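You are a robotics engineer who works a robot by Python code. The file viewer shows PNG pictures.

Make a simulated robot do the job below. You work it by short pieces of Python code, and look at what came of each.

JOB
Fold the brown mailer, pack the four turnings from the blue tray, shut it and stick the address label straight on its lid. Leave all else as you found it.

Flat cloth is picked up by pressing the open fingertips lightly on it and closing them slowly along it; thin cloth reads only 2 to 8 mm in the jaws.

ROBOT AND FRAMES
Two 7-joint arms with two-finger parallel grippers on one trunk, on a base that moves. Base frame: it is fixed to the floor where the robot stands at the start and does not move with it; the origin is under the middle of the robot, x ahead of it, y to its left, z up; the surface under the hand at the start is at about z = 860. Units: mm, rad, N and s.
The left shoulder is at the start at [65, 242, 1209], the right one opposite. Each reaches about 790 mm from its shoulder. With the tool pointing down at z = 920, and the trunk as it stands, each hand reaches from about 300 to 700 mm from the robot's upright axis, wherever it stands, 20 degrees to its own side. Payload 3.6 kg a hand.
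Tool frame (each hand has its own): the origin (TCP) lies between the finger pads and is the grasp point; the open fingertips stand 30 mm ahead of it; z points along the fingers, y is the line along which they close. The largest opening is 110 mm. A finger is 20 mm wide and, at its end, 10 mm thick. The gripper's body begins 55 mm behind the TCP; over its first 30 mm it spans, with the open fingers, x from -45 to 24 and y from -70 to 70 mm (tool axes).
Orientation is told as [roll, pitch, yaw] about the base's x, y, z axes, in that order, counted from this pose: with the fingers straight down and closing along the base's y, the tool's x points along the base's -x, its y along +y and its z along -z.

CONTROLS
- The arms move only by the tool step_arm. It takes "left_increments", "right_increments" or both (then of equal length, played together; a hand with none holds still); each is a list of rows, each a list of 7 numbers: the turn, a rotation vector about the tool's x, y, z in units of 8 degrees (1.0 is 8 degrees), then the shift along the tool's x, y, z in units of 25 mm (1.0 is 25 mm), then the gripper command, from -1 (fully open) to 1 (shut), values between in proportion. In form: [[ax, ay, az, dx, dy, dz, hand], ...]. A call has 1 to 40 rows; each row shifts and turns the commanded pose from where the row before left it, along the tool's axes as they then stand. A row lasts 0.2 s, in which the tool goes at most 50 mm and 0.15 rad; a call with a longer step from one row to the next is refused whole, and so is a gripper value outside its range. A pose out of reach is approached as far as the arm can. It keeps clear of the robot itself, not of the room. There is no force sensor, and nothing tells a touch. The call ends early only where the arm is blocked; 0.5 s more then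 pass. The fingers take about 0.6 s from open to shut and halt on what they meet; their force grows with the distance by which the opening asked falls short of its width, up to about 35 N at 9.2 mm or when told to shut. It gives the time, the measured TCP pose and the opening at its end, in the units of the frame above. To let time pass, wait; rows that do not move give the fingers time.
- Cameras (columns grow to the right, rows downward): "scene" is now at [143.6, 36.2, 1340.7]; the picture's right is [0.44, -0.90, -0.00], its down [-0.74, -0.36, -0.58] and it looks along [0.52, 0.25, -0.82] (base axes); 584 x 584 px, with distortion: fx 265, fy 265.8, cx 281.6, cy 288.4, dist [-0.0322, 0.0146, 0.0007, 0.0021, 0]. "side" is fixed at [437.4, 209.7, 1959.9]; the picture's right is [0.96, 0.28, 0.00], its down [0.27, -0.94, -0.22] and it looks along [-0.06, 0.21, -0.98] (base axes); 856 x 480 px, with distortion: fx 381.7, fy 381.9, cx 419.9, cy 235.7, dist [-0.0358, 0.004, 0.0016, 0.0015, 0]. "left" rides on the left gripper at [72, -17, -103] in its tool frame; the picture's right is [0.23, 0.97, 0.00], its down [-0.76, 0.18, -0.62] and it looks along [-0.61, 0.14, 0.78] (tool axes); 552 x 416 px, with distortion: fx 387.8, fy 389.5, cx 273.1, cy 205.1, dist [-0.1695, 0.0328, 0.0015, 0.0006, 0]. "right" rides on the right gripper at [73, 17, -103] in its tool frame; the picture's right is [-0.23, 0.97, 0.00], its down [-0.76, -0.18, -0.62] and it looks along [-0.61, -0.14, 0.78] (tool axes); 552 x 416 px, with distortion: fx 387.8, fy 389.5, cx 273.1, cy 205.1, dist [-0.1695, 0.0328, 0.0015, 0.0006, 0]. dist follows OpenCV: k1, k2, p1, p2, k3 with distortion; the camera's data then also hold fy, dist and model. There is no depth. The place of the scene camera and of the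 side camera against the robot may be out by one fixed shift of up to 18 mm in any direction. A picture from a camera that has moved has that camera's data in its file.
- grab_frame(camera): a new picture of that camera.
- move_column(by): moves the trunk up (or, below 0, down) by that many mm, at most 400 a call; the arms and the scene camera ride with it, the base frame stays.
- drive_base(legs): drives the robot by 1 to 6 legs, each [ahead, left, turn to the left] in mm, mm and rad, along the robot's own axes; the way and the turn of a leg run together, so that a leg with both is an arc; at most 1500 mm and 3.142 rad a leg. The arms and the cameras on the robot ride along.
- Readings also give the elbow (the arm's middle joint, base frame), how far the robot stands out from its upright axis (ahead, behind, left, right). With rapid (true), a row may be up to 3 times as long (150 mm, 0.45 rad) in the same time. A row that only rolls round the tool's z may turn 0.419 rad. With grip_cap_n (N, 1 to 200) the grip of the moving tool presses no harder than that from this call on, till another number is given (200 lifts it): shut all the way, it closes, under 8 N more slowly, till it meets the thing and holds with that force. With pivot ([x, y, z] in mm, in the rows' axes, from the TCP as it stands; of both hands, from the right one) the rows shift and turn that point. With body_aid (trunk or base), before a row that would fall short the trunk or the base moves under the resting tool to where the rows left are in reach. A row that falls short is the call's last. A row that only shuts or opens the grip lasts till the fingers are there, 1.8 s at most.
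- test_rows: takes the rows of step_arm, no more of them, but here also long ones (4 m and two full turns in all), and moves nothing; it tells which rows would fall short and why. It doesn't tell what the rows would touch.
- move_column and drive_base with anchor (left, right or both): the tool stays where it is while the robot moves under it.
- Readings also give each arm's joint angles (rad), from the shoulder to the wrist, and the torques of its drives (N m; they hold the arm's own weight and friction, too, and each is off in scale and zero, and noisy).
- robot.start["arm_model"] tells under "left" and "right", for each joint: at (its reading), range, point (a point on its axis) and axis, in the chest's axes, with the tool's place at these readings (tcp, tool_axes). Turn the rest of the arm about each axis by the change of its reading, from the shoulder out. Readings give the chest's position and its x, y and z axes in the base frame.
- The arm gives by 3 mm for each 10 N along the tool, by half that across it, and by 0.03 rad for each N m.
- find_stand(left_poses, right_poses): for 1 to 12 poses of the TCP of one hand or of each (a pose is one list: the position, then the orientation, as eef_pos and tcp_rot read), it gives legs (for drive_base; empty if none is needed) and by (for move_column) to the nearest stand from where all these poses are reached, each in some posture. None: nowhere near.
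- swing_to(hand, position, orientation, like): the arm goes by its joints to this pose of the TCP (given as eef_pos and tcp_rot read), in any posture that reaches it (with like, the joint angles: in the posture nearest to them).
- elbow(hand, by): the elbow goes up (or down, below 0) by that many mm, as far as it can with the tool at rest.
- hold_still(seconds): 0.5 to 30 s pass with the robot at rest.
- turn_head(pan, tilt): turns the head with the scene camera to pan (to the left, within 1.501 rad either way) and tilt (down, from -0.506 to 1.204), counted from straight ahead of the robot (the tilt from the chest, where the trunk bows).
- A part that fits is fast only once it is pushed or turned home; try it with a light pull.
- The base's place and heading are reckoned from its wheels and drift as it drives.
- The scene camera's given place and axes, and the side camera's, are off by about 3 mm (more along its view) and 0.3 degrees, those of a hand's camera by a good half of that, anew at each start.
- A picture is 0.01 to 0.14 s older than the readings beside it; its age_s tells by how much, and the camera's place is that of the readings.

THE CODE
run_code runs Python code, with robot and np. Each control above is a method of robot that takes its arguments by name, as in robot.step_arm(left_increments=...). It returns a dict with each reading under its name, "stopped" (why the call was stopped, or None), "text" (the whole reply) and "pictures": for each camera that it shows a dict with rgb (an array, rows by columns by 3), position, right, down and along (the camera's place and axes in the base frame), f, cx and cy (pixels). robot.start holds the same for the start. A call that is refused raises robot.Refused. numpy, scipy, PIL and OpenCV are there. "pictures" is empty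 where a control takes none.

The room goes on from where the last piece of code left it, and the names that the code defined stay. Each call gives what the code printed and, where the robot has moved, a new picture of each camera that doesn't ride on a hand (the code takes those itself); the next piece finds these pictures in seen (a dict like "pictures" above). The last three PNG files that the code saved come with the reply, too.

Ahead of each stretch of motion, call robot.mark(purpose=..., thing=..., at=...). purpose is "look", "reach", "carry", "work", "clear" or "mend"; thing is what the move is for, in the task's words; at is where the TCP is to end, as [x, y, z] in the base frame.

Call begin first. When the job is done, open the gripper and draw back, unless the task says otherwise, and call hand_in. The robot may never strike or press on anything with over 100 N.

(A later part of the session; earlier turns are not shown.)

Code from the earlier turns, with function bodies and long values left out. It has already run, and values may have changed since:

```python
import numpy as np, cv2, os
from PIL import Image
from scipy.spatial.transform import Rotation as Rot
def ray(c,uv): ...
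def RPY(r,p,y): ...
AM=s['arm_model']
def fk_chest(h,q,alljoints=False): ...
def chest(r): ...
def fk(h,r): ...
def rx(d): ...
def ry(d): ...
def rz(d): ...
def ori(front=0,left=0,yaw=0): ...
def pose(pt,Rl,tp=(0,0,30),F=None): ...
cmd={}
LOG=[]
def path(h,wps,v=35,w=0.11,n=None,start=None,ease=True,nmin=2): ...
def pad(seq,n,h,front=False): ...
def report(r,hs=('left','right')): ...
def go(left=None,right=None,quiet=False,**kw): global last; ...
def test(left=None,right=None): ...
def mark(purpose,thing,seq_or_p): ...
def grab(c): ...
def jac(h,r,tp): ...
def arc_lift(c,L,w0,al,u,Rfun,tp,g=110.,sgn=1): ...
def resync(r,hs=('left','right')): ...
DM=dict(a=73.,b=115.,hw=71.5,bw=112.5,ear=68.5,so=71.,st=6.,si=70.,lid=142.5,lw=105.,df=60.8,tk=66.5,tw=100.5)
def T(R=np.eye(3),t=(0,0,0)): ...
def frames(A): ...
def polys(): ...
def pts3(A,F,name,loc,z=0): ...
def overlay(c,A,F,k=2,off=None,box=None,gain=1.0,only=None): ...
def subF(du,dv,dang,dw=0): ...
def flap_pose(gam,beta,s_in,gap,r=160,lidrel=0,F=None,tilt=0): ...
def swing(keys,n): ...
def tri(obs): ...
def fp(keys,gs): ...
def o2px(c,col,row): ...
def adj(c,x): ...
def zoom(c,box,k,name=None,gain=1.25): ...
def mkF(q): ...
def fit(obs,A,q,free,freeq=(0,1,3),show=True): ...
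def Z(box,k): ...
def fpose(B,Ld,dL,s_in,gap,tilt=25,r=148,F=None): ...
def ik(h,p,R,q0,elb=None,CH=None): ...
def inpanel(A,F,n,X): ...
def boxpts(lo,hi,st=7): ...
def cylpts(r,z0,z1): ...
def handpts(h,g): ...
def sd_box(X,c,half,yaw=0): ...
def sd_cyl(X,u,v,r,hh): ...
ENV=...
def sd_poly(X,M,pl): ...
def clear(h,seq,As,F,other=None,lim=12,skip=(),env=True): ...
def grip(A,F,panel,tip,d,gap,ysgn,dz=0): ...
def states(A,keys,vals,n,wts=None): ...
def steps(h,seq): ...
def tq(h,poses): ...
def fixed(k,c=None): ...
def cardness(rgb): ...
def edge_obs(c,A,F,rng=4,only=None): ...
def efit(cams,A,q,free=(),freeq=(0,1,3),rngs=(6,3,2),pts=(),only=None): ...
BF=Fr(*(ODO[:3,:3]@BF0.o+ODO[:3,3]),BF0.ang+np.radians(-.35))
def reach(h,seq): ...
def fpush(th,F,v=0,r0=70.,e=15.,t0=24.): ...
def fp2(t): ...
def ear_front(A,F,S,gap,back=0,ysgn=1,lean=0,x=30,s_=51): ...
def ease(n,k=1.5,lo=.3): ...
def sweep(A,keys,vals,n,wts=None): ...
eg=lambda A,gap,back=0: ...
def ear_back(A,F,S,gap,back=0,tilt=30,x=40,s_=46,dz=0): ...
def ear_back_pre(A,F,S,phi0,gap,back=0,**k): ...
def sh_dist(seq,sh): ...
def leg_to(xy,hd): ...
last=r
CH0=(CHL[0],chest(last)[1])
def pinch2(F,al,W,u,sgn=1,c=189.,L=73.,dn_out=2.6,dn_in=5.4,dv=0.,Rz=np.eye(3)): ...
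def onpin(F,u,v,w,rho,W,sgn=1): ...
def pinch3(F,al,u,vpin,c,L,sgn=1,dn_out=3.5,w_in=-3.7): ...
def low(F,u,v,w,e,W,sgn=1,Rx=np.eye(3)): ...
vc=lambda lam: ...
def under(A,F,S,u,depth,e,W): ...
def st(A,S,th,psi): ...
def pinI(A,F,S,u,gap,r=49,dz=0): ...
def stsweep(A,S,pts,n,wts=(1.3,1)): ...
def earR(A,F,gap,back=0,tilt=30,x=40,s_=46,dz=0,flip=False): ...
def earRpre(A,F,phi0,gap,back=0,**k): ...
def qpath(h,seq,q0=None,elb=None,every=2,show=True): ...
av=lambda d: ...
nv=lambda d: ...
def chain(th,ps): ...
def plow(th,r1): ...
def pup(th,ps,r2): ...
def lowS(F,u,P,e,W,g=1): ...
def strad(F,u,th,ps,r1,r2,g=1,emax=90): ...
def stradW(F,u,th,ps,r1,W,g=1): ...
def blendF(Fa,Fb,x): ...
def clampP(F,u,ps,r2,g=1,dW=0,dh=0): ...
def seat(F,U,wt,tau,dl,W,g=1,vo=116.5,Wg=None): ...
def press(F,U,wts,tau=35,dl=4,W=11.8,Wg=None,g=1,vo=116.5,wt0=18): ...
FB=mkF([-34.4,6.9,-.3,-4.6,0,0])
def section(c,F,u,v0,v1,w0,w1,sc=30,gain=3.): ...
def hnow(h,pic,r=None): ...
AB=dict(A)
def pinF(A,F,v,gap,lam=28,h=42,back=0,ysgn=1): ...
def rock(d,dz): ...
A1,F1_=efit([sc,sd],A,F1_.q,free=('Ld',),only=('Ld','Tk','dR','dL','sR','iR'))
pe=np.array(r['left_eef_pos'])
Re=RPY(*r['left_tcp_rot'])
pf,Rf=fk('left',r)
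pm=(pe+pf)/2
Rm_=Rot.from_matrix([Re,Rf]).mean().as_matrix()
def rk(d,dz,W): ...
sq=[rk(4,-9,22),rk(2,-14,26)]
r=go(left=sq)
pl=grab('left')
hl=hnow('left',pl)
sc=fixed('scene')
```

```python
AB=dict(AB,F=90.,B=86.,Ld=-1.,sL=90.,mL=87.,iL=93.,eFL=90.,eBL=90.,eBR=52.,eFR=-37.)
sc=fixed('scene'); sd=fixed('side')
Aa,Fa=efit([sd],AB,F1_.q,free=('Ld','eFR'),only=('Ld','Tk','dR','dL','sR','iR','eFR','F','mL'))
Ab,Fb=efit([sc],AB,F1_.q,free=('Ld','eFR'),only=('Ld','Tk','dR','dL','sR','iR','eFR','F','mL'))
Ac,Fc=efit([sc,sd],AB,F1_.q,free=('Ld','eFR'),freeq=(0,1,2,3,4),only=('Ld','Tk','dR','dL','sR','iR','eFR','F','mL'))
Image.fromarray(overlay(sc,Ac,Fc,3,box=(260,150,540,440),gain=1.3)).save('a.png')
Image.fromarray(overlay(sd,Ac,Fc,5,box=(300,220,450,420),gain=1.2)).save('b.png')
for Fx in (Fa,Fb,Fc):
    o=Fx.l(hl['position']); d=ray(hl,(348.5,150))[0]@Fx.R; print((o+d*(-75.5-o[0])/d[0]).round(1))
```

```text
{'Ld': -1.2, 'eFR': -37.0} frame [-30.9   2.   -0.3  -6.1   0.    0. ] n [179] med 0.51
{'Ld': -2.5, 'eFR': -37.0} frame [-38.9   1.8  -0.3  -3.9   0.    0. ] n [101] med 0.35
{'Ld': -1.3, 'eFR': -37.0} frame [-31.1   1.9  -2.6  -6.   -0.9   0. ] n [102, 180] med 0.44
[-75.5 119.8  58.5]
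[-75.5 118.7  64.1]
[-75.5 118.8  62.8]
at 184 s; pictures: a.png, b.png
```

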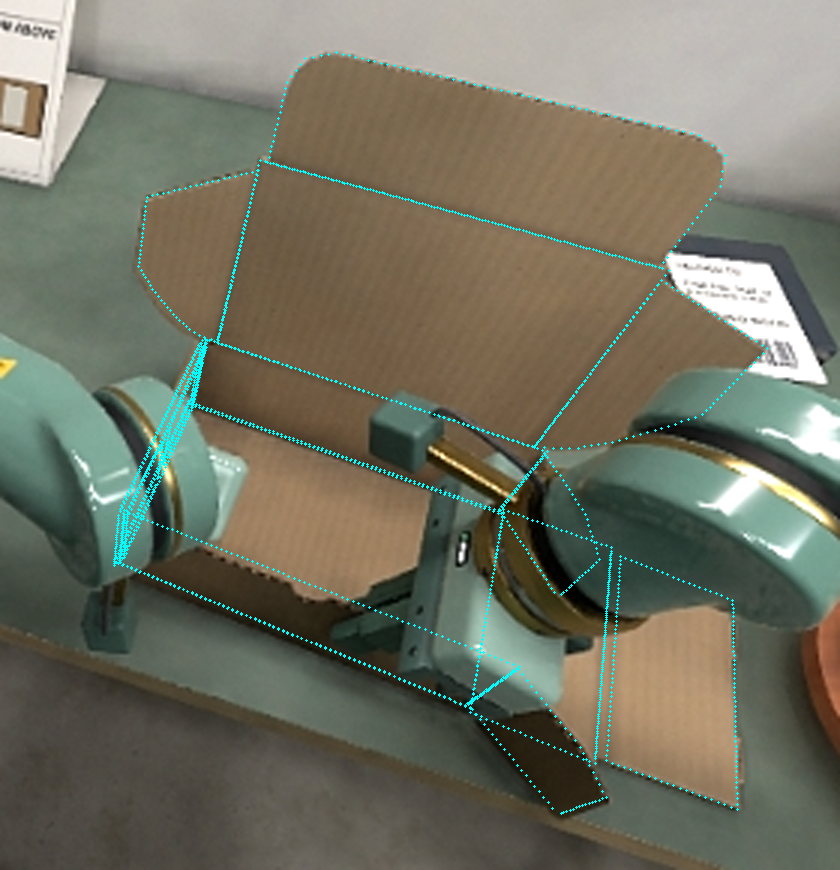

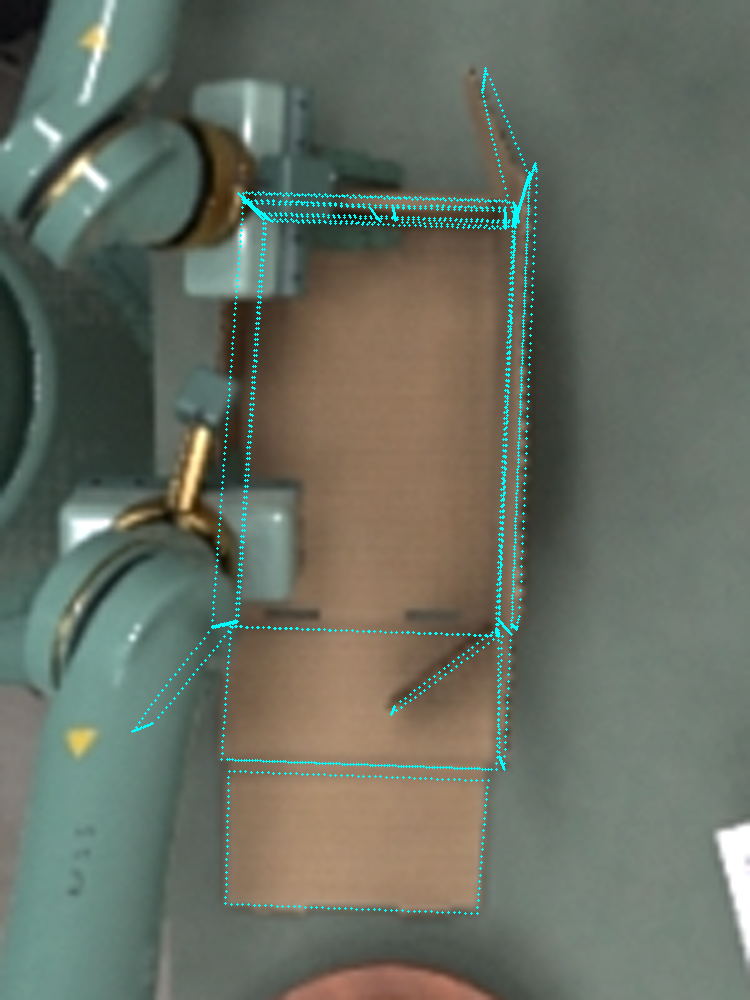

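```python
import inspect
print(AB, FB.q, DM)
report(last)
pS=grab('scene'); pD=grab('side'); pL=grab('left'); pR=grab('right')
cS=fixed('scene',pS); cD=fixed('side',pD)
Image.fromarray(cv2.resize(pS['rgb'],None,fx=2,fy=2,interpolation=cv2.INTER_CUBIC)).save('a.png')
Image.fromarray(cv2.resize(pD['rgb'],None,fx=1.6,fy=1.6,interpolation=cv2.INTER_CUBIC)).save('b.png')
Image.fromarray(np.hstack([pL['rgb'],pR['rgb']])).save('c.png')
```

```text
{'F': 90.0, 'B': 86.0, 'Ld': -1.0, 'Tk': 0, 'eFL': 90.0, 'eFR': -37.0, 'eBL': 90.0, 'eBR': 52.0, 'dL': 21.667593731533668, 'dR': -0.44916174616354493, 'sL': 90.0, 'sR': 0, 'mL': 87.0, 'mR': 0, 'iL': 93.0, 'iR': 0} [-34.4   6.9  -0.3  -4.6   0.    0. ] {'a': 73.0, 'b': 116.3, 'hw': 71.5, 'bw': 113.3, 'ear': 68.5, 'so': 70.5, 'st': 6.0, 'si': 68.2, 'lid': 142.5, 'lw': 105.0, 'df': 60.8, 'tk': 66.5, 'tw': 100.5}
left cmd tip [-15.2 120.2  23.1] | eef-cmd [ 0.4  0.1 -0.3] fk-cmd [-1.2  0.6  0.4] rot [ 0.  -0.1  0.4] open 25.9 q [1.262, 0.543, -1.695, 2.22, 1.15, -2.1, 2.412] elbow [-96. 401. 223.]
right cmd tip [-110.7  -19.1   42.7] | eef-cmd [ 0.6 -0.3 -0.9] fk-cmd [-1.1 -0.4  1.2] rot [ 0.2 -0.1 -0. ] open 2.7 q [1.915, 0.499, -2.161, 2.149, -1.876, 0.827, -0.211] elbow [-159. -344.  390.]
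at 184 s; pictures: a.png, b.png, c.png
```

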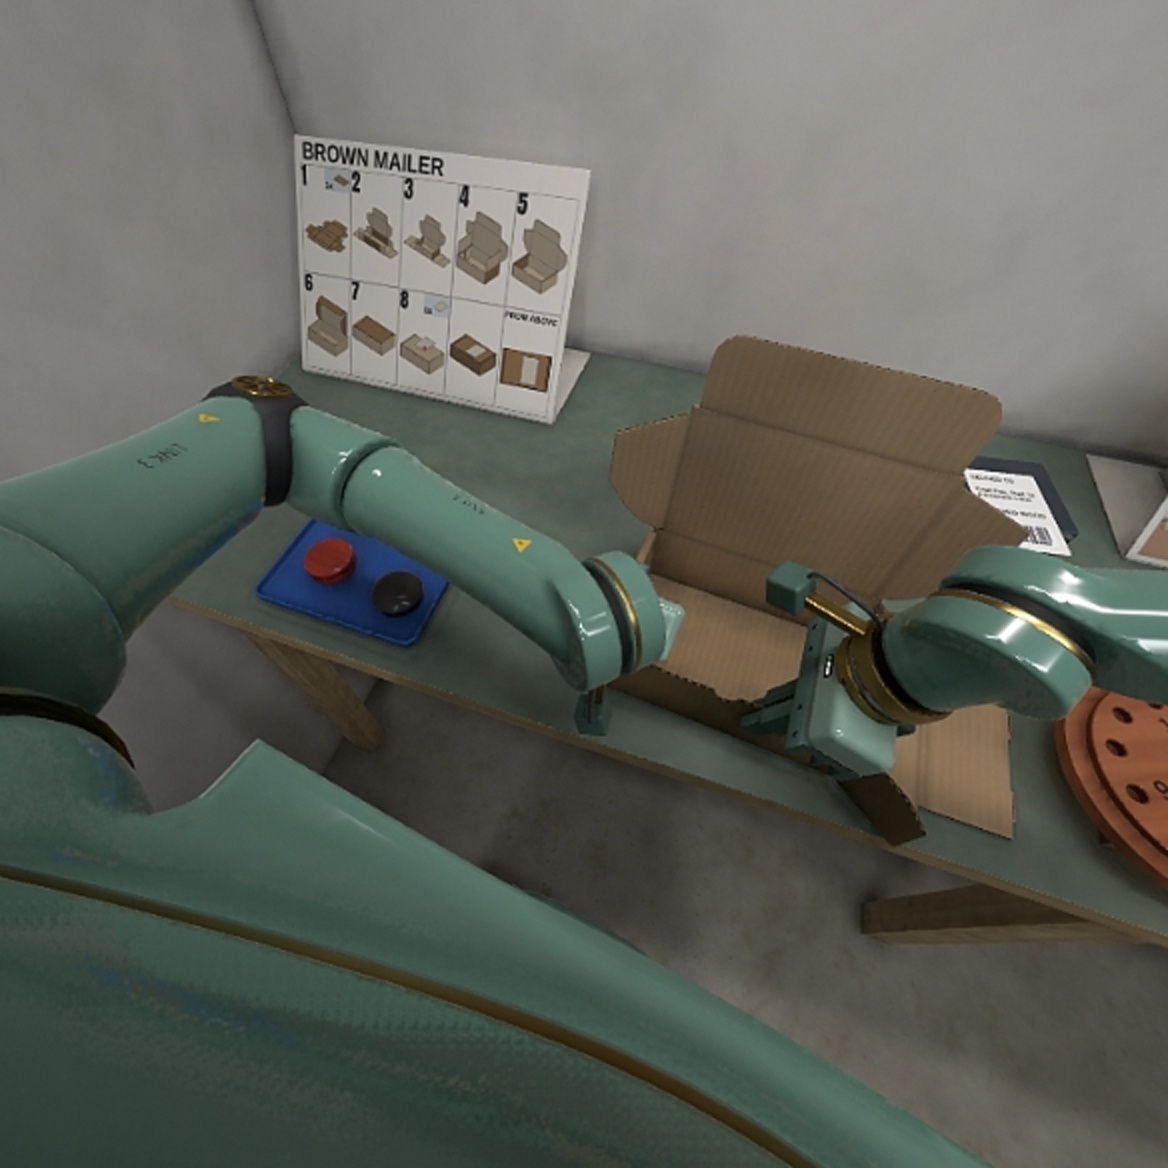

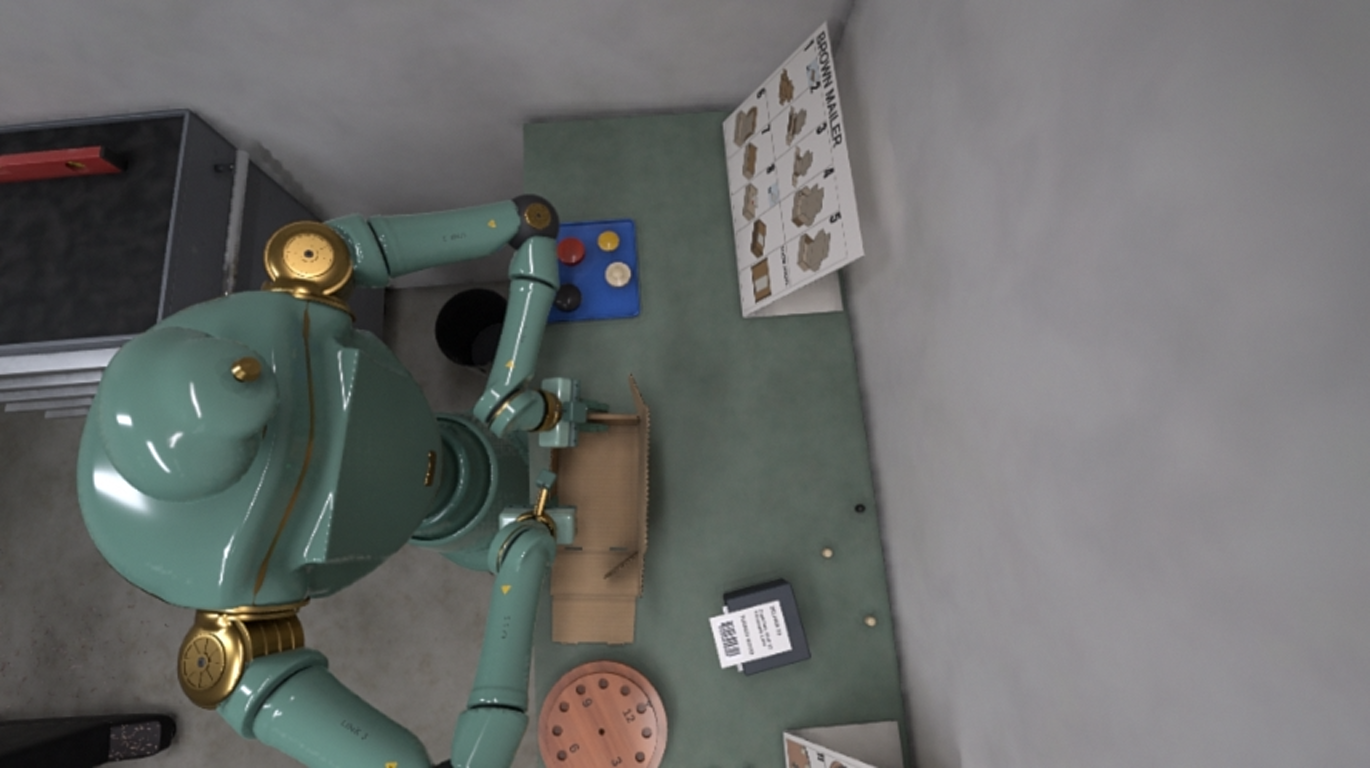

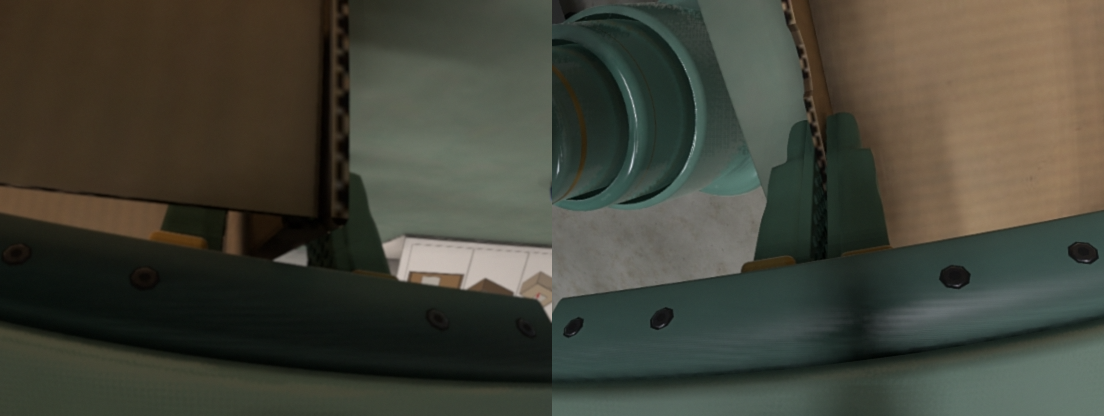

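```python
F0=mkF([-35,3.5,-.3,-4.3,0,0])
a=zoom(cS,(290,150,540,440),4,'a.png')
Image.fromarray(overlay(cS,AB,F0,4,box=(290,150,540,440),gain=1.25)).save('b.png')
Image.fromarray(np.hstack([zoom(cD,(320,220,430,420),5),overlay(cD,AB,F0,5,box=(320,220,430,420),gain=1.25)])).save('c.png')
```

```text
at 184 s; pictures: a.png, b.png, c.png
```

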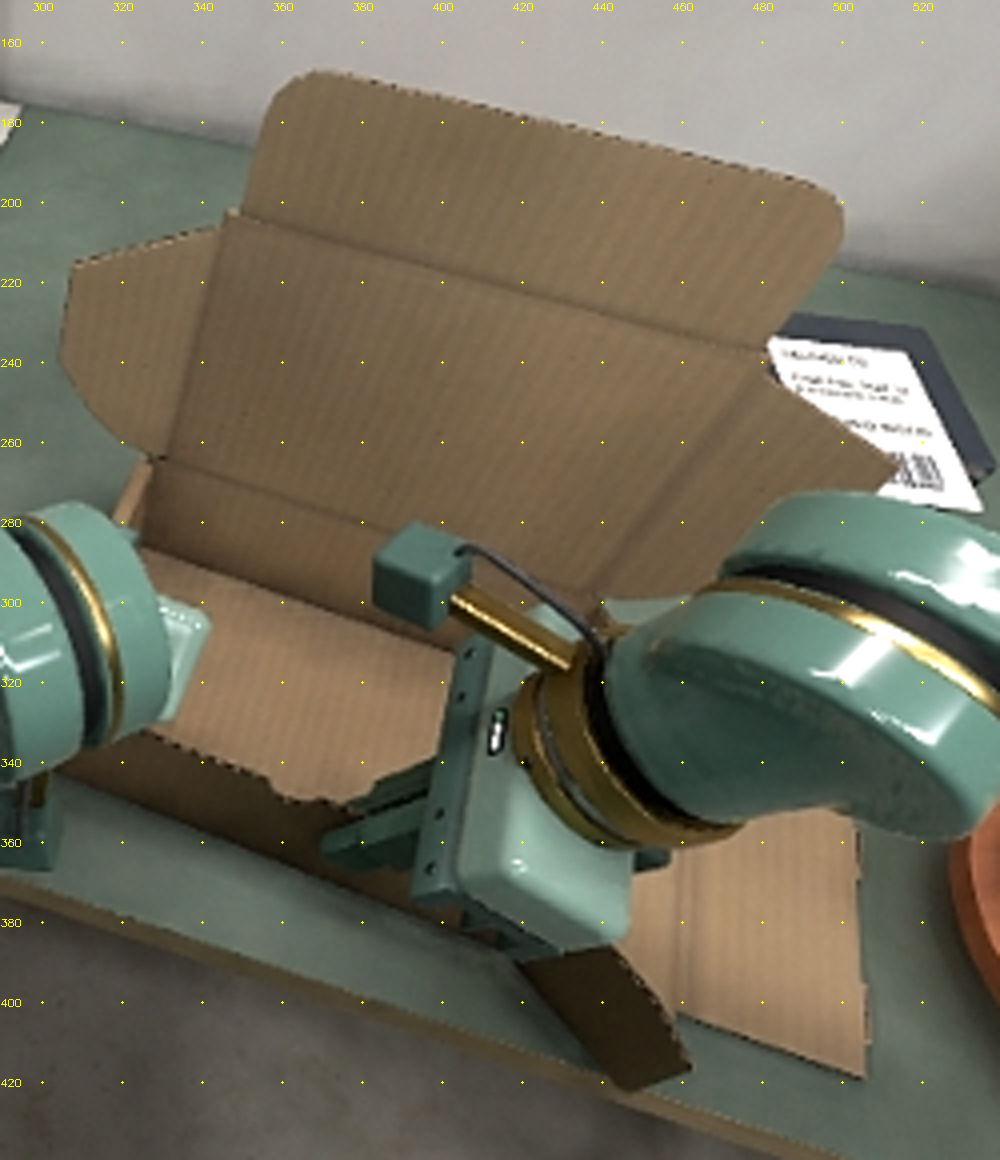

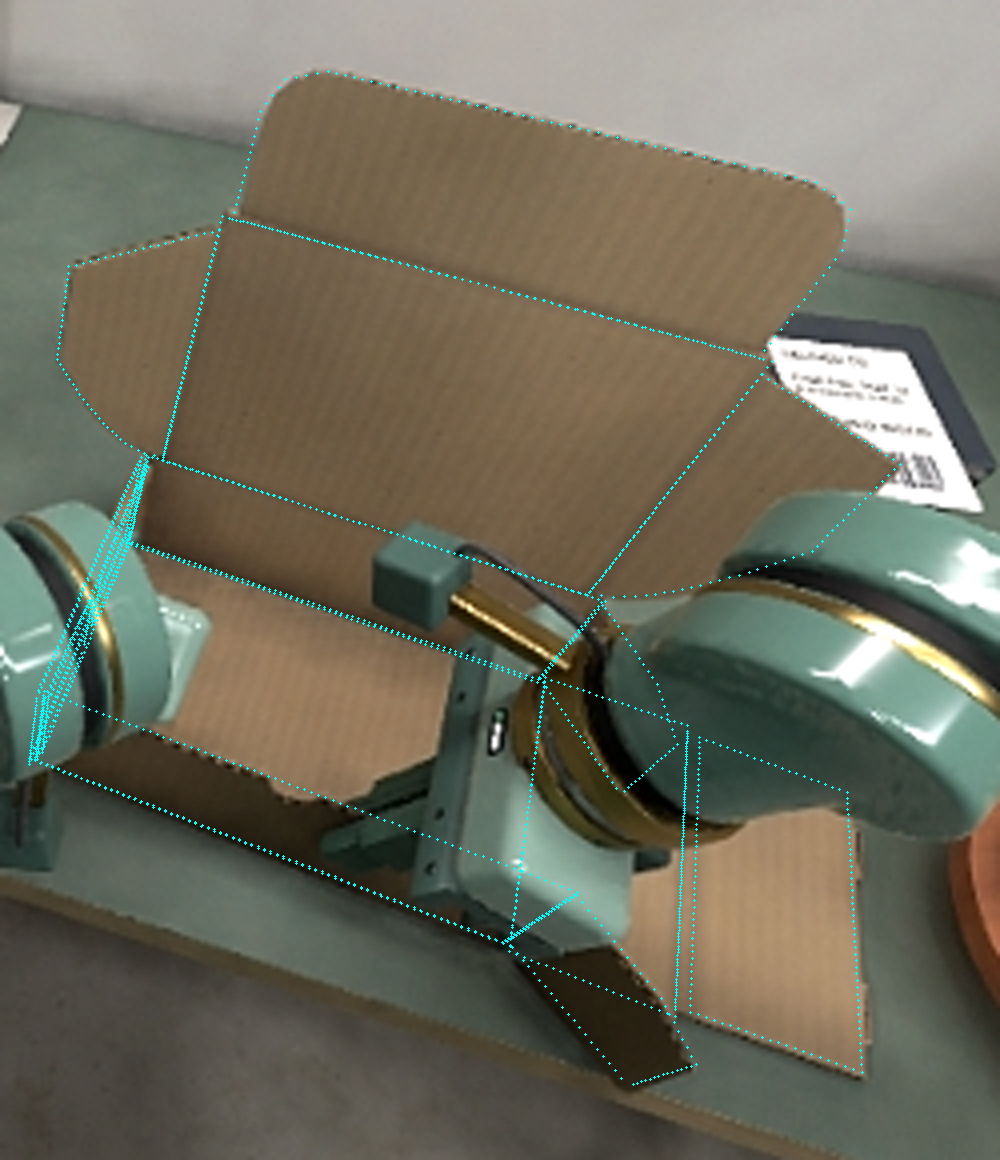

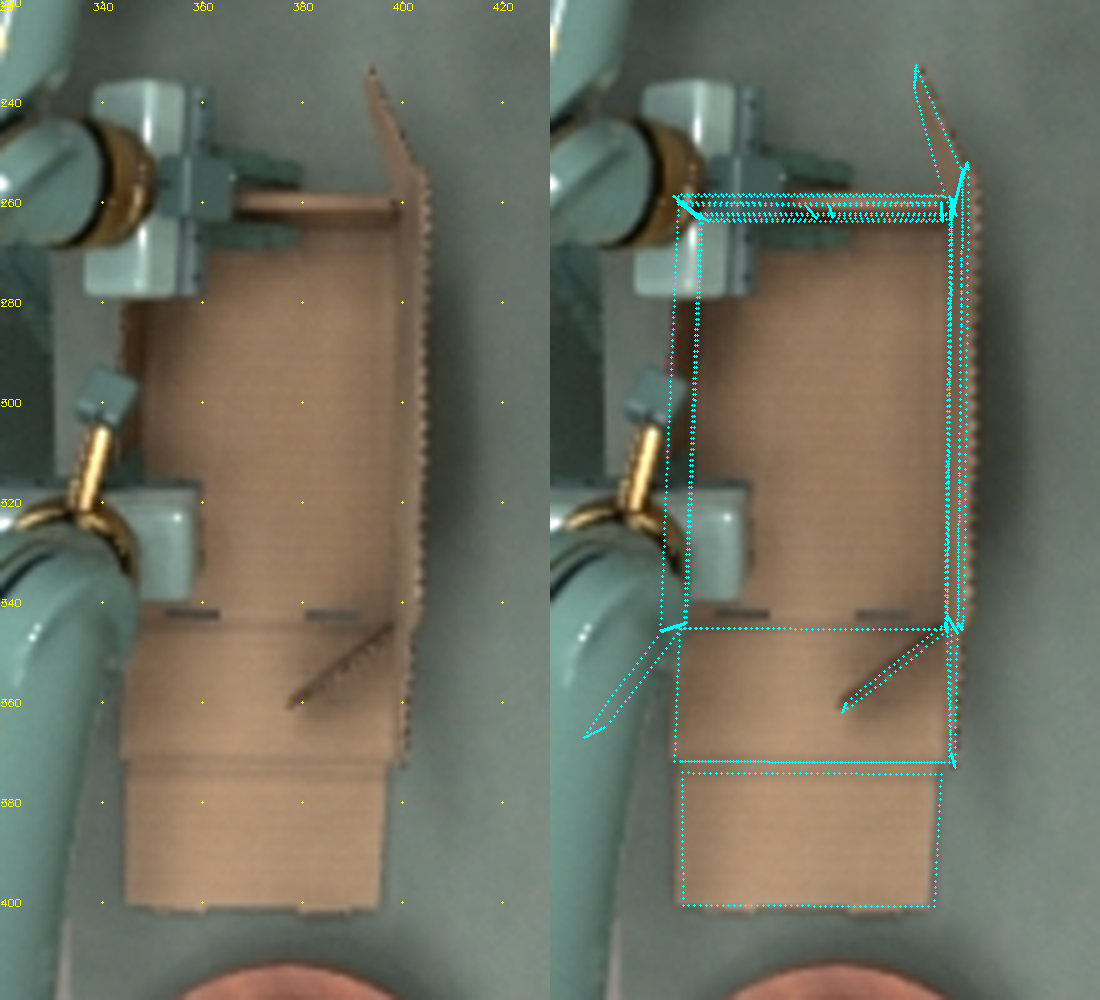

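```python
print(list(ENV))
FB=F0
def rollF(F,rho,dv=0,dw=0,du=0):
    E=BF.l(F.w((du,117.4+dv,dw))); Rl=rz(F.q[3])@rx(-rho)
    return mkF([*(E+Rl@np.array([0,-117.4,0])),F.q[3],-rho,0])
def earangle(h,ps,A,F,name,lo=-60,hi=178,gap=1.15):
    "smallest ear angle >= lo at which the hand is clear, scanning downward from hi"
    X=F.l(ps[0]+np.vstack(list(handpts(h,ps[2]).values()))@ps[1].T); X=X[X[:,2]<80]; PL=polys()[name]
    if len(X)==0: return None
    for a in np.arange(hi,lo,-1.):
        if sd_poly(X,frames(dict(A,**{name:a}))[name],PL).min()<0.3: return a+1
    return None
print(FB.l(cmd['left'][0]+30*cmd['left'][1][:,2]).round(1), FB.l(cmd['right'][0]+30*cmd['right'][1][:,2]).round(1))
print((FB.R.T@cmd['right'][1]).round(2)); print(ori(yaw=-90).round(2))
A1=dict(AB,F=88.)
def stick(al,r,w,yaw,F=None,g=0.,left=0,front=0): 
    return (*pose((-74+r*np.sin(np.radians(al)),-113.3-r*np.cos(np.radians(al)),w),ori(front=front,left=left)@np.eye(3) if yaw is None else ry(-front)@rx(-left)@ori(yaw=yaw),F=F or FB),float(g))
for al,yaw in [(-75,-90),(-60,-85),(0,-60),(60,-30),(110,0),(120,0),(125,0),(130,0),(40,0),(30,0)]:
    print(al,yaw,earangle('right',stick(al,47,35,yaw),A1,FB,'eFR'))
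```

```text
['table', 'clock', 'tray', 'items', 'disp', 'label', 'card']
[ 11.  117.9  23.4] [-73.8 -28.2  43. ]
[[ 0.01  1.   -0.01]
 [ 0.94 -0.01  0.34]
 [ 0.34 -0.02 -0.94]]
[[-0.  1.  0.]
 [ 1.  0.  0.]
 [ 0.  0. -1.]]
-75 -90 -50.0
-60 -85 -34.0
0 -60 24.0
60 -30 85.0
110 0 133.0
120 0 142.0
125 0 147.0
130 0 151.0
40 0 65.0
30 0 56.0
at 184 s; pictures: none, as the robot has not moved
```

```python
AB['F']=88.
Lc=lambda F:seat(F,12,29,35,0,8.3,1,117.5,0)
sL1=path('left',[Lc(FB)],n=4)
# right: open, lift off the wall, come down in front of the ear
p,R,g=cmd['right']
o1=(p,R,20.)
w1=(*pose((-77,-55,80),ori(left=-14,yaw=0)@np.eye(3) if False else rx(14)@ori(yaw=-90),F=FB),20.)
w2=(*pose((-108,-104,82),rx(5)@ori(yaw=-90),F=FB),0.)
w3=stick(-76,47,46,-90)
sR1=[tuple(cmd['right'])]*4+[o1,o1]
als=[-55,-35,-15,5,25,45,65,85,105,118,128]
arc=[stick(a,47,35 if a>-50 else 38,np.interp(a,[-76,118],[-90,0])) for a in als]
sR2=path('right',[w1,w2,w3],v=28,start=o1)
sR3=path('right',arc,v=17,w=.11,start=w3)
FT=rollF(FB,13,25,.5)
Ap=dict(AB,eFR=55.)
def prepin(F,gap,out,e=20,u=0):
    E=F.l(pts3(Ap,F,'iR',(u,-DM['si']))[0]); R=FB.R@ori(left=-(90-e)); P=F.w(E)-R[:,2]*out
    return (P-30*R[:,2],R,float(gap))
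back=[stick(a,47,35,0) for a in (110,90,70,50,36)]
o2=(*pose((-40,-178,78),ori(left=-18),F=FB),10.)
o3=(*pose((-12,-228,112),ori(left=-50),F=FB),30.)
sR4=path('right',back+[o2,o3,prepin(FT,42,22)],v=21,w=.125,start=arc[-1])
print(len(sL1),len(sR1),len(sR2),len(sR3),len(sR4))
n4=len(sR4); nroll=8; x=np.r_[np.zeros(n4-nroll),ease(nroll)]
Fs=[rollF(FB,13*t,25*t,.5*t) for t in x]
sL4=[Lc(F) for F in Fs]
clear('right',sR2,AB,FB,('left',Lc(FB)),lim=10)
clear('right',sR3,AB,FB,('left',Lc(FB)),lim=12,skip=('eFR',))
clear('right',sR4,Ap,Fs,('left',sL4),lim=14,skip=('eFR',))
clear('left',sL4,Ap,Fs,lim=10)
print([earangle('right',q,AB,FB,'eFR') for q in sR3]); print([earangle('right',q,AB,F,'eFR') for q,F in zip(sR4,Fs)])
allR=sR1+sR2+sR3+sR4; allL=pad(sL1,len(sR1+sR2+sR3),'left')+sL4
print(steps('right',allR),steps('left',allL)); test(allL,allR); qpath('right',allR,every=5);
```

```text
4 6 7 18 17
right clear: {'f+/F': (5.0, 2), 'f-/F': (6.6, 0)}
right clear: {}
right clear: {}
left clear: {'f+/eFL': (-1.0, 0), 'f+/eBL': (-1.0, 0), 'f+/mL': (-1.0, 0), 'f-/eFL': (-1.0, 0), 'f-/eBL': (-1.0, 0), 'f-/mL': (-1.0, 0), 'f+/sL': (1.0, 0), 'f-/iL': (1.0, 16), 'f-/sL': (1.9, 12), 'f+/iL': (2.0, 0)}
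[np.float64(-50.0), np.float64(-35.0), np.float64(-22.0), np.float64(-10.0), np.float64(2.0), np.float64(13.0), np.float64(25.0), np.float64(35.0), np.float64(46.0), np.float64(60.0), np.float64(72.0), np.float64(85.0), np.float64(98.0), np.float64(109.0), np.float64(121.0), np.float64(132.0), np.float64(143.0), np.float64(149.0)]
[np.float64(141.0), np.float64(123.0), np.float64(100.0), np.float64(78.0), np.float64(59.0), np.float64(48.0), None, None, None, None, None, None, None, None, None, None, None]
(np.float64(0.108), np.float64(28.8)) (np.float64(0.031), np.float64(5.1))
right hand would fall short: row 36, 37, 38, 39, 40 (row 36: joint 7 at its end (1 is at the shoulder); short by 12.0 mm and 0.087 rad; another posture of the arm reaches the last pose; with body_aid the robot looks for a place from which the rows are in reach)
0 [ 1.92  0.5  -2.16  2.15 -1.87  0.83 -0.21] 0.0 [-159. -342.  393.]
5 [ 1.92  0.5  -2.16  2.15 -1.87  0.83 -0.21] 0.0 [-159. -342.  393.]
10 [ 2.17  0.54 -2.26  2.36 -1.87  1.08 -0.22] 0.0 [-186. -353.  457.]
15 [ 2.13  0.52 -2.42  2.34 -1.99  1.02 -0.4 ] 0.0 [-180. -351.  445.]
20 [ 2.17  0.51 -2.48  2.19 -1.82  0.94 -1.09] 0.0 [-182. -348.  455.]
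25 [ 2.13  0.39 -2.43  2.03 -1.69  0.94 -1.66] 0.0 [-161. -315.  452.]
30 [ 2.11  0.27 -2.37  2.   -1.67  0.94 -1.93] 0.0 [-146. -280.  451.]
35 [ 2.18  0.47 -2.49  2.12 -1.73  0.89 -2.01] 0.0 [-176. -337.  458.]
40 [ 2.17  1.08 -2.38  2.04 -1.26  0.92 -2.86] 0.0 [-299. -463.  404.]
45 [ 1.79  1.21 -2.14  1.64 -0.64  1.22 -3.79] 0.0 [-323. -478.  343.]
47 [ 1.65  1.16 -2.1   1.5  -0.51  1.35 -4.01] 0.0 [-312. -473.  325.]
at 184 s; pictures: scene, side
```

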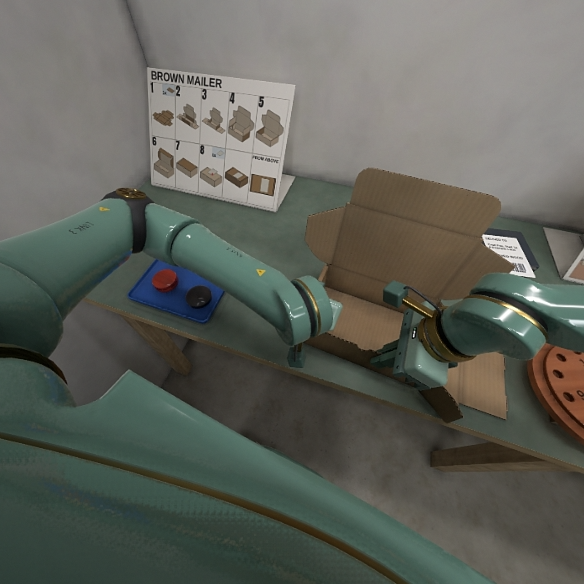

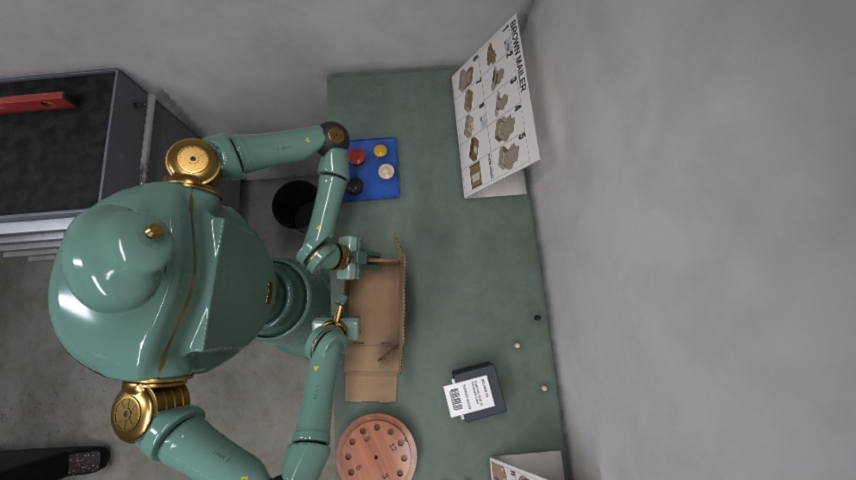

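```python
print({h:AM[h]['range'] if 'range' in AM[h] else AM[h].keys() for h in AM})
for r,c in LOG[-26:]:
    p,R,g=c['left']; print(round(r['time_s']),np.round(r['left_joint angles'],2),'elb',BF.l(r['left_elbow']).round(0),'tip',BF.l(p+30*R[:,2]).round(0),'z',(BF.R.T@R[:,2]).round(2),'x',(BF.R.T@R[:,0]).round(2))
P=prepin(FT,42,22); q=np.array([1.65,1.16,-2.1,1.5,-.51,1.35,-4.01])
for elb in (325,280,240,200,160,130,100):
    q,e,el=ik('right',P[0],P[1],q,elb); print(elb,q.round(2),round(e,1),BF.l(el).round(0))
```

```text
{'left': [[-1.15192, 2.96706], [-0.40143, 2.56563], [-2.56563, 2.56563], [0.03491, 2.51327], [-2.86234, 2.86234], [-2.86234, 2.86234], [-3.00197, 3.00197]], 'right': [[-1.15192, 2.96706], [-0.40143, 2.56563], [-2.56563, 2.56563], [0.03491, 2.51327], [-2.86234, 2.86234], [-2.86234, 2.86234], [-3.00197, 3.00197]]}
128 [ 0.94  1.08 -1.01  1.73  2.39 -1.28  0.68] elb [-206.  545.  240.] tip [ 17. 219.  65.] z [-0.09 -0.76 -0.64] x [-0.99  0.12  0.  ]
133 [ 0.86  1.08 -0.99  1.64  2.47 -1.29  0.54] elb [-211.  542.  233.] tip [ 20. 238.  42.] z [-0.09 -0.78 -0.62] x [-0.99  0.12 -0.  ]
138 [ 1.69  0.53 -1.62  1.82  2.22 -2.12  2.02] elb [-72. 396. 340.] tip [ 11. 160. 110.] z [ 0.02  0.2  -0.98] x [-0.99  0.12  0.  ]
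139 [ 1.75  0.34 -1.66  1.7   2.31 -2.17  2.12] elb [-57. 341. 361.] tip [  5. 111. 125.] z [ 0.03  0.25 -0.97] x [-0.99  0.12  0.  ]
141 [ 1.43  0.81 -1.31  1.92  2.09 -1.87  1.68] elb [-115.  476.  291.] tip [ 13. 184. 104.] z [-0.02 -0.16 -0.99] x [-0.99  0.12  0.  ]
147 [ 1.44  0.81 -1.32  1.92  2.1  -1.88  1.69] elb [-116.  476.  293.] tip [ 13. 184. 104.] z [-0.02 -0.16 -0.99] x [-0.99  0.12  0.  ]
149 [ 1.44  0.81 -1.32  1.92  2.1  -1.88  1.69] elb [-116.  476.  293.] tip [ 13. 184. 104.] z [-0.02 -0.16 -0.99] x [-0.99  0.12  0.  ]
153 [ 1.44  0.81 -1.32  1.92  2.1  -1.88  1.69] elb [-116.  476.  293.] tip [ 13. 184. 104.] z [-0.02 -0.16 -0.99] x [-0.99  0.12  0.  ]
156 [ 1.44  0.81 -1.32  1.92  2.1  -1.88  1.69] elb [-116.  477.  292.] tip [ 13. 184. 104.] z [-0.02 -0.16 -0.99] x [-0.99  0.12  0.  ]
159 [ 0.52  0.9  -0.66  1.61  2.75 -1.33  0.33] elb [-239.  515.  163.] tip [ -9. 173.  76.] z [-0.12 -0.98 -0.17] x [-0.99  0.12  0.  ]
160 [ 0.55  0.85 -0.62  1.73  2.62 -1.24  0.47] elb [-228.  508.  157.] tip [-13. 136. 107.] z [-0.13 -0.98 -0.17] x [-0.99  0.13  0.  ]
163 [ 1.14  0.75 -1.17  1.96  1.87 -1.5   1.52] elb [-131.  464.  228.] tip [-19. 100.  65.] z [-0.06 -0.48 -0.88] x [-0.99  0.12  0.  ]
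165 [ 1.4   0.52 -1.51  1.86  1.89 -1.89  1.97] elb [-82. 394. 262.] tip [-18. 112.  30.] z [ 0.  0. -1.] x [-1.    0.09  0.  ]
167 [ 1.37  0.54 -1.51  1.85  1.87 -1.87  1.94] elb [-88. 399. 260.] tip [-17. 119.  17.] z [ 0.  0. -1.] x [-1.    0.09  0.  ]
168 [ 1.38  0.52 -1.51  1.84  1.87 -1.88  1.96] elb [-84. 394. 256.] tip [-18. 112.  22.] z [ 0.  0. -1.] x [-1.    0.09  0.  ]
171 [ 1.27  0.55 -1.69  2.21  1.16 -2.04  2.37] elb [-103.  404.  226.] tip [-17. 120.  11.] z [ 0.58  0.   -0.82] x [-0.81  0.12 -0.57]
171 [ 1.26  0.56 -1.68  2.21  1.15 -2.02  2.37] elb [-102.  409.  223.] tip [-17. 120.  11.] z [ 0.58  0.   -0.82] x [-0.81  0.12 -0.57]
172 [ 1.26  0.56 -1.68  2.22  1.15 -2.01  2.37] elb [-100.  409.  226.] tip [-17. 120.  11.] z [ 0.58  0.   -0.82] x [-0.81  0.12 -0.57]
176 [ 1.27  0.56 -1.68  2.22  1.15 -2.02  2.38] elb [-98. 410. 222.] tip [-17. 120.  11.] z [ 0.58  0.   -0.82] x [-0.81  0.12 -0.57]
177 [ 1.27  0.56 -1.68  2.22  1.15 -2.02  2.37] elb [-98. 410. 222.] tip [-17. 120.  11.] z [ 0.58  0.   -0.82] x [-0.81  0.12 -0.57]
178 [ 1.26  0.56 -1.68  2.2   1.14 -2.02  2.38] elb [-98. 409. 226.] tip [-17. 120.   9.] z [ 0.58  0.   -0.82] x [-0.81  0.12 -0.57]
179 [ 1.26  0.56 -1.69  2.2   1.14 -2.01  2.36] elb [-98. 409. 226.] tip [-17. 120.   7.] z [ 0.58  0.   -0.82] x [-0.81  0.12 -0.57]
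181 [ 1.24  0.55 -1.71  2.22  1.06 -2.05  2.4 ] elb [-103.  406.  224.] tip [-12. 120.  12.] z [ 0.66 -0.   -0.75] x [-0.75  0.11 -0.65]
182 [ 1.23  0.55 -1.71  2.22  1.04 -2.06  2.41] elb [-104.  411.  220.] tip [-10. 120.  11.] z [ 0.68 -0.   -0.73] x [-0.72  0.11 -0.68]
183 [ 1.23  0.55 -1.7   2.22  1.07 -2.09  2.41] elb [-104.  404.  217.] tip [-12. 120.  18.] z [ 0.65 -0.   -0.76] x [-0.76  0.11 -0.64]
184 [ 1.26  0.54 -1.7   2.22  1.15 -2.1   2.41] elb [-96. 401. 223.] tip [-15. 120.  23.] z [ 0.6  0.  -0.8] x [-0.79  0.11 -0.6 ]
325 [ 0.41  0.21  0.49  1.66 -3.23  3.14 -4.43] 19.0 [-326. -272.   64.]
280 [ 0.4   0.2   0.5   1.67 -3.24  3.14 -4.43] 19.9 [-327. -270.   63.]
240 [ 0.4   0.2   0.5   1.67 -3.24  3.14 -4.43] 20.7 [-328. -268.   62.]
200 [ 0.39  0.19  0.51  1.68 -3.24  3.14 -4.43] 21.4 [-329. -267.   61.]
160 [ 0.39  0.19  0.51  1.69 -3.25  3.14 -4.43] 22.1 [-330. -265.   60.]
130 [ 0.39  0.18  0.51  1.69 -3.25  3.14 -4.43] 22.7 [-331. -264.   60.]
100 [ 0.39  0.18  0.52  1.69 -3.25  3.14 -4.43] 23.2 [-331. -263.   59.]
at 184 s; pictures: none, as the robot has not moved
```

```python
for h in AM:
    print(h)
    for k,v in AM[h].items(): print('  ',k,np.round(v,2).tolist())
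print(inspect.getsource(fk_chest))
print(CH0, chest(last))
for r,c in LOG[::2]:
    p,R,g=c['right']; print(round(r['time_s']),np.round(r['right_joint angles'],2),'elb',BF.l(r['right_elbow']).round(0),'tip',BF.l(p+30*R[:,2]).round(0),'z',(BF.R.T@R[:,2]).round(2),'x',(BF.R.T@R[:,0]).round(2))
```

```text
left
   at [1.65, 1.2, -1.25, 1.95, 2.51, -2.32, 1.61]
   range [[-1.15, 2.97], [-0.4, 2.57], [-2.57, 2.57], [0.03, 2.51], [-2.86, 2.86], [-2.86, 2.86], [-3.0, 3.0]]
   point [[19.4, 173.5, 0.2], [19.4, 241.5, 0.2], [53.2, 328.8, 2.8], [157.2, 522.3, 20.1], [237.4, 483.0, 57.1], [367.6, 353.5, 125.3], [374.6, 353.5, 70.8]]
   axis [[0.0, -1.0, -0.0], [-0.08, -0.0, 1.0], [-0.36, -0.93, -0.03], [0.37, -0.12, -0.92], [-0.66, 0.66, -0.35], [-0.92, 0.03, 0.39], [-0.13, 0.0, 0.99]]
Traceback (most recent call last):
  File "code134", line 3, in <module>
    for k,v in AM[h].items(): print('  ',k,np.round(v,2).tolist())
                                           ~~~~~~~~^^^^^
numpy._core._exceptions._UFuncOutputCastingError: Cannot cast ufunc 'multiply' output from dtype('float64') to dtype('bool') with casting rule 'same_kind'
at 184 s; pictures: none, as the robot has not moved
```

```python
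for h in AM:
    print(h)
    for k,v in AM[h].items(): print('  ',k,v)
print(CH0, chest(last))
for r,c in LOG[::2]:
    p,R,g=c['right']; print(round(r['time_s']),np.round(r['right_joint angles'],2),'elb',BF.l(r['right_elbow']).round(0),'tip',BF.l(p+30*R[:,2]).round(0),'z',(BF.R.T@R[:,2]).round(2),'x',(BF.R.T@R[:,0]).round(2))
```

```text
left
   at [1.64637, 1.19939, -1.24599, 1.94534, 2.51223, -2.32129, 1.61042]
   range [[-1.15192, 2.96706], [-0.40143, 2.56563], [-2.56563, 2.56563], [0.03491, 2.51327], [-2.86234, 2.86234], [-2.86234, 2.86234], [-3.00197, 3.00197]]
   point [[19.4, 173.5, 0.2], [19.4, 241.5, 0.2], [53.2, 328.8, 2.8], [157.2, 522.3, 20.1], [237.4, 483.0, 57.1], [367.6, 353.5, 125.3], [374.6, 353.5, 70.8]]
   axis [[0.0, -1.0, -0.0001], [-0.076, -0.0001, 0.9971], [-0.3618, -0.9318, -0.0277], [0.3686, -0.1157, -0.9224], [-0.6646, 0.661, -0.3485], [-0.9217, 0.0336, 0.3864], [-0.1269, 0.0001, 0.9919]]
   slides [False, False, False, False, False, False, False]
   tcp [391.7, 353.5, -63.1]
   tool_axes [[-0.9919, -0.0009, -0.1269], [-0.0009, 1.0, -0.0003], [0.1269, -0.0001, -0.9919]]
right
   at [2.09178, 0.44157, -1.74446, 1.92615, -1.77325, 1.74707, -2.24694]
   range [[-1.15192, 2.96706], [-0.40143, 2.56563], [-2.56563, 2.56563], [0.03491, 2.51327], [-2.86234, 2.86234], [-2.86234, 2.86234], [-3.00197, 3.00197]]
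   point [[19.4, -173.8, 0.2], [19.4, -241.9, 0.2], [92.7, -281.9, 42.3], [277.1, -349.2, 142.4], [317.0, -261.2, 146.1], [346.3, -68.6, 126.4], [353.3, -68.6, 71.9]]
   axis [[0.0, -1.0, -0.0001], [0.4982, 0.0001, -0.8671], [0.7839, -0.4274, 0.4503], [-0.4267, 0.156, 0.8908], [0.1501, 0.9836, -0.1004], [-0.6072, 0.5419, -0.5811], [0.1259, 0.0002, -0.992]]
   slides [False, False, False, False, False, False, False]
   tcp [370.3, -68.6, -62.1]
   tool_axes [[-0.9921, -0.0002, -0.1259], [-0.0002, 1.0, 0.0001], [0.1259, 0.0002, -0.992]]
(array([ -80.1,  144. , 1210.8]), array([[ 0.97, -0.22,  0.12],
       [ 0.22,  0.97,  0.03],
       [-0.13, -0.  ,  0.99]])) (array([ -80.9,  142.4, 1211.4]), array([[ 0.97, -0.22,  0.12],
       [ 0.22,  0.97,  0.03],
       [-0.13, -0.  ,  0.99]]))
3 [ 1.78 -0.22 -2.06  1.89 -2.63  1.47 -1.57] elb [ -96. -362.  355.] tip [  -9. -109.   27.] z [ 0.5   0.   -0.87] x [-0.87 -0.01 -0.5 ]
9 [ 1.74 -0.24 -2.1   1.86 -2.66  1.45 -1.54] elb [ -95. -360.  344.] tip [  -9. -109.    3.] z [ 0.5   0.   -0.87] x [-0.87 -0.01 -0.5 ]
13 [ 1.74 -0.24 -2.1   1.86 -2.67  1.45 -1.54] elb [ -95. -360.  344.] tip [  -9. -109.    3.] z [ 0.5   0.   -0.87] x [-0.87 -0.01 -0.5 ]
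16 [ 1.74 -0.24 -2.1   1.87 -2.67  1.45 -1.54] elb [-100. -357.  344.] tip [  -9. -109.    3.] z [ 0.5   0.   -0.87] x [-0.87 -0.01 -0.5 ]
23 [ 1.74 -0.24 -2.1   1.86 -2.68  1.46 -1.52] elb [ -94. -357.  345.] tip [  -9. -110.    4.] z [ 0.5   0.   -0.86] x [-0.86  0.   -0.5 ]
28 [ 1.74 -0.24 -2.1   1.87 -2.67  1.45 -1.53] elb [ -97. -357.  341.] tip [  -9. -110.    4.] z [ 0.5   0.   -0.86] x [-0.86  0.   -0.5 ]
34 [ 1.74 -0.24 -2.1   1.87 -2.67  1.45 -1.53] elb [ -97. -357.  341.] tip [  -9. -110.    4.] z [ 0.5   0.   -0.86] x [-0.86  0.   -0.5 ]
41 [ 1.74 -0.24 -2.1   1.86 -2.67  1.45 -1.53] elb [ -97. -357.  341.] tip [  -9. -110.    4.] z [ 0.5   0.   -0.86] x [-0.86  0.   -0.5 ]
46 [ 1.73 -0.14 -1.95  1.54 -2.13  1.37 -2.04] elb [ -98. -389.  348.] tip [  43. -138.   27.] z [ 0.21 -0.02 -0.98] x [-0.97  0.08 -0.21]
57 [ 1.74  0.47 -2.05  1.64 -2.12  1.21 -2.22] elb [-168. -343.  350.] tip [  11. -121.    1.] z [ 0.21  0.   -0.98] x [-0.98 -0.   -0.21]
63 [ 1.76  0.49 -2.07  1.74 -2.17  1.22 -2.16] elb [-171. -348.  353.] tip [ -14. -114.   -1.] z [ 0.21  0.01 -0.98] x [-0.98 -0.05 -0.21]
69 [ 1.76  0.49 -2.07  1.74 -2.16  1.22 -2.17] elb [-169. -351.  349.] tip [ -14. -114.   -1.] z [ 0.21  0.01 -0.98] x [-0.98 -0.05 -0.21]
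79 [ 1.76  0.49 -2.07  1.74 -2.16  1.22 -2.17] elb [-169. -348.  349.] tip [ -14. -114.   -1.] z [ 0.21  0.01 -0.98] x [-0.98 -0.05 -0.21]
84 [ 1.76  0.49 -2.07  1.74 -2.16  1.22 -2.17] elb [-169. -348.  349.] tip [ -14. -114.    1.] z [ 0.21  0.01 -0.98] x [-0.98 -0.05 -0.21]
92 [ 1.78  0.53 -2.1   1.92 -2.24  1.21 -2.13] elb [-159. -349.  355.] tip [ -15. -112.   -1.] z [ 0.21  0.01 -0.98] x [-0.98 -0.05 -0.21]
98 [ 1.78  0.53 -2.1   1.92 -2.24  1.21 -2.13] elb [-158. -349.  357.] tip [ -15. -112.   -1.] z [ 0.21  0.01 -0.98] x [-0.98 -0.05 -0.21]
104 [ 1.78  0.52 -2.1   1.92 -2.24  1.21 -2.13] elb [-161. -348.  353.] tip [ -15. -112.   -1.] z [ 0.21  0.01 -0.98] x [-0.98 -0.05 -0.21]
113 [ 1.78  0.53 -2.1   1.92 -2.24  1.22 -2.13] elb [-162. -349.  353.] tip [ -15. -112.   -1.] z [ 0.21  0.01 -0.98] x [-0.98 -0.05 -0.21]
120 [ 1.78  0.53 -2.1   1.92 -2.24  1.22 -2.13] elb [-160. -353.  357.] tip [ -15. -112.   -1.] z [ 0.21  0.01 -0.98] x [-0.98 -0.05 -0.21]
128 [ 1.44  0.4  -1.74  1.84 -2.03  0.83 -1.9 ] elb [-151. -309.  264.] tip [-53.  94.  22.] z [ 0.07  0.61 -0.79] x [-0.99  0.12  0.  ]
138 [ 1.44  0.4  -1.75  1.84 -2.03  0.83 -1.9 ] elb [-151. -308.  263.] tip [-53.  94.  22.] z [ 0.07  0.61 -0.79] x [-0.99  0.12  0.  ]
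141 [ 1.44  0.4  -1.75  1.84 -2.02  0.83 -1.91] elb [-151. -308.  263.] tip [-53.  94.  22.] z [ 0.07  0.61 -0.79] x [-0.99  0.12  0.  ]
149 [ 1.46  0.61 -1.63  1.07 -1.34  1.61 -0.97] elb [-182. -366.  279.] tip [  40. -152.   44.] z [-0.21  0.66 -0.72] x [0.83 0.52 0.22]
156 [ 1.8   0.9  -2.15  2.15 -2.57  0.73  0.93] elb [-235. -436.  352.] tip [  -2. -132.   47.] z [ 0.5   0.35 -0.8 ] x [0.74 0.3  0.6 ]
160 [ 1.8   0.9  -2.15  2.15 -2.57  0.74  0.93] elb [-239. -438.  352.] tip [  -2. -132.   47.] z [ 0.5   0.35 -0.8 ] x [0.74 0.3  0.6 ]
165 [ 1.62  1.   -2.03  2.18 -2.8   0.7   0.88] elb [-264. -450.  322.] tip [  -7. -135.   42.] z [ 0.58  0.39 -0.72] x [0.62 0.37 0.7 ]
168 [ 1.62  0.99 -2.03  2.18 -2.8   0.7   0.88] elb [-264. -450.  322.] tip [  -7. -135.   42.] z [ 0.58  0.39 -0.72] x [0.62 0.37 0.7 ]
171 [ 1.63  1.   -2.04  2.18 -2.8   0.7   0.88] elb [-265. -450.  319.] tip [  -7. -135.   42.] z [ 0.58  0.39 -0.72] x [0.62 0.37 0.7 ]
176 [ 1.91  0.5  -2.17  2.29 -2.3   0.91  0.09] elb [-157. -341.  388.] tip [-116.  -19.   42.] z [ 0.17  0.33 -0.93] x [0.02 0.94 0.34]
178 [ 1.91  0.49 -2.17  2.15 -1.91  0.82 -0.2 ] elb [-158. -339.  395.] tip [-111.  -19.   43.] z [ 0.01  0.34 -0.94] x [0.08 0.94 0.34]
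181 [ 1.91  0.49 -2.17  2.14 -1.88  0.82 -0.22] elb [-157. -341.  393.] tip [-111.  -19.   43.] z [ 0.01  0.34 -0.94] x [0.08 0.94 0.34]
183 [ 1.91  0.49 -2.16  2.14 -1.87  0.83 -0.22] elb [-159. -341.  395.] tip [-111.  -19.   43.] z [ 0.01  0.34 -0.94] x [0.08 0.94 0.34]
at 184 s; pictures: none, as the robot has not moved
```

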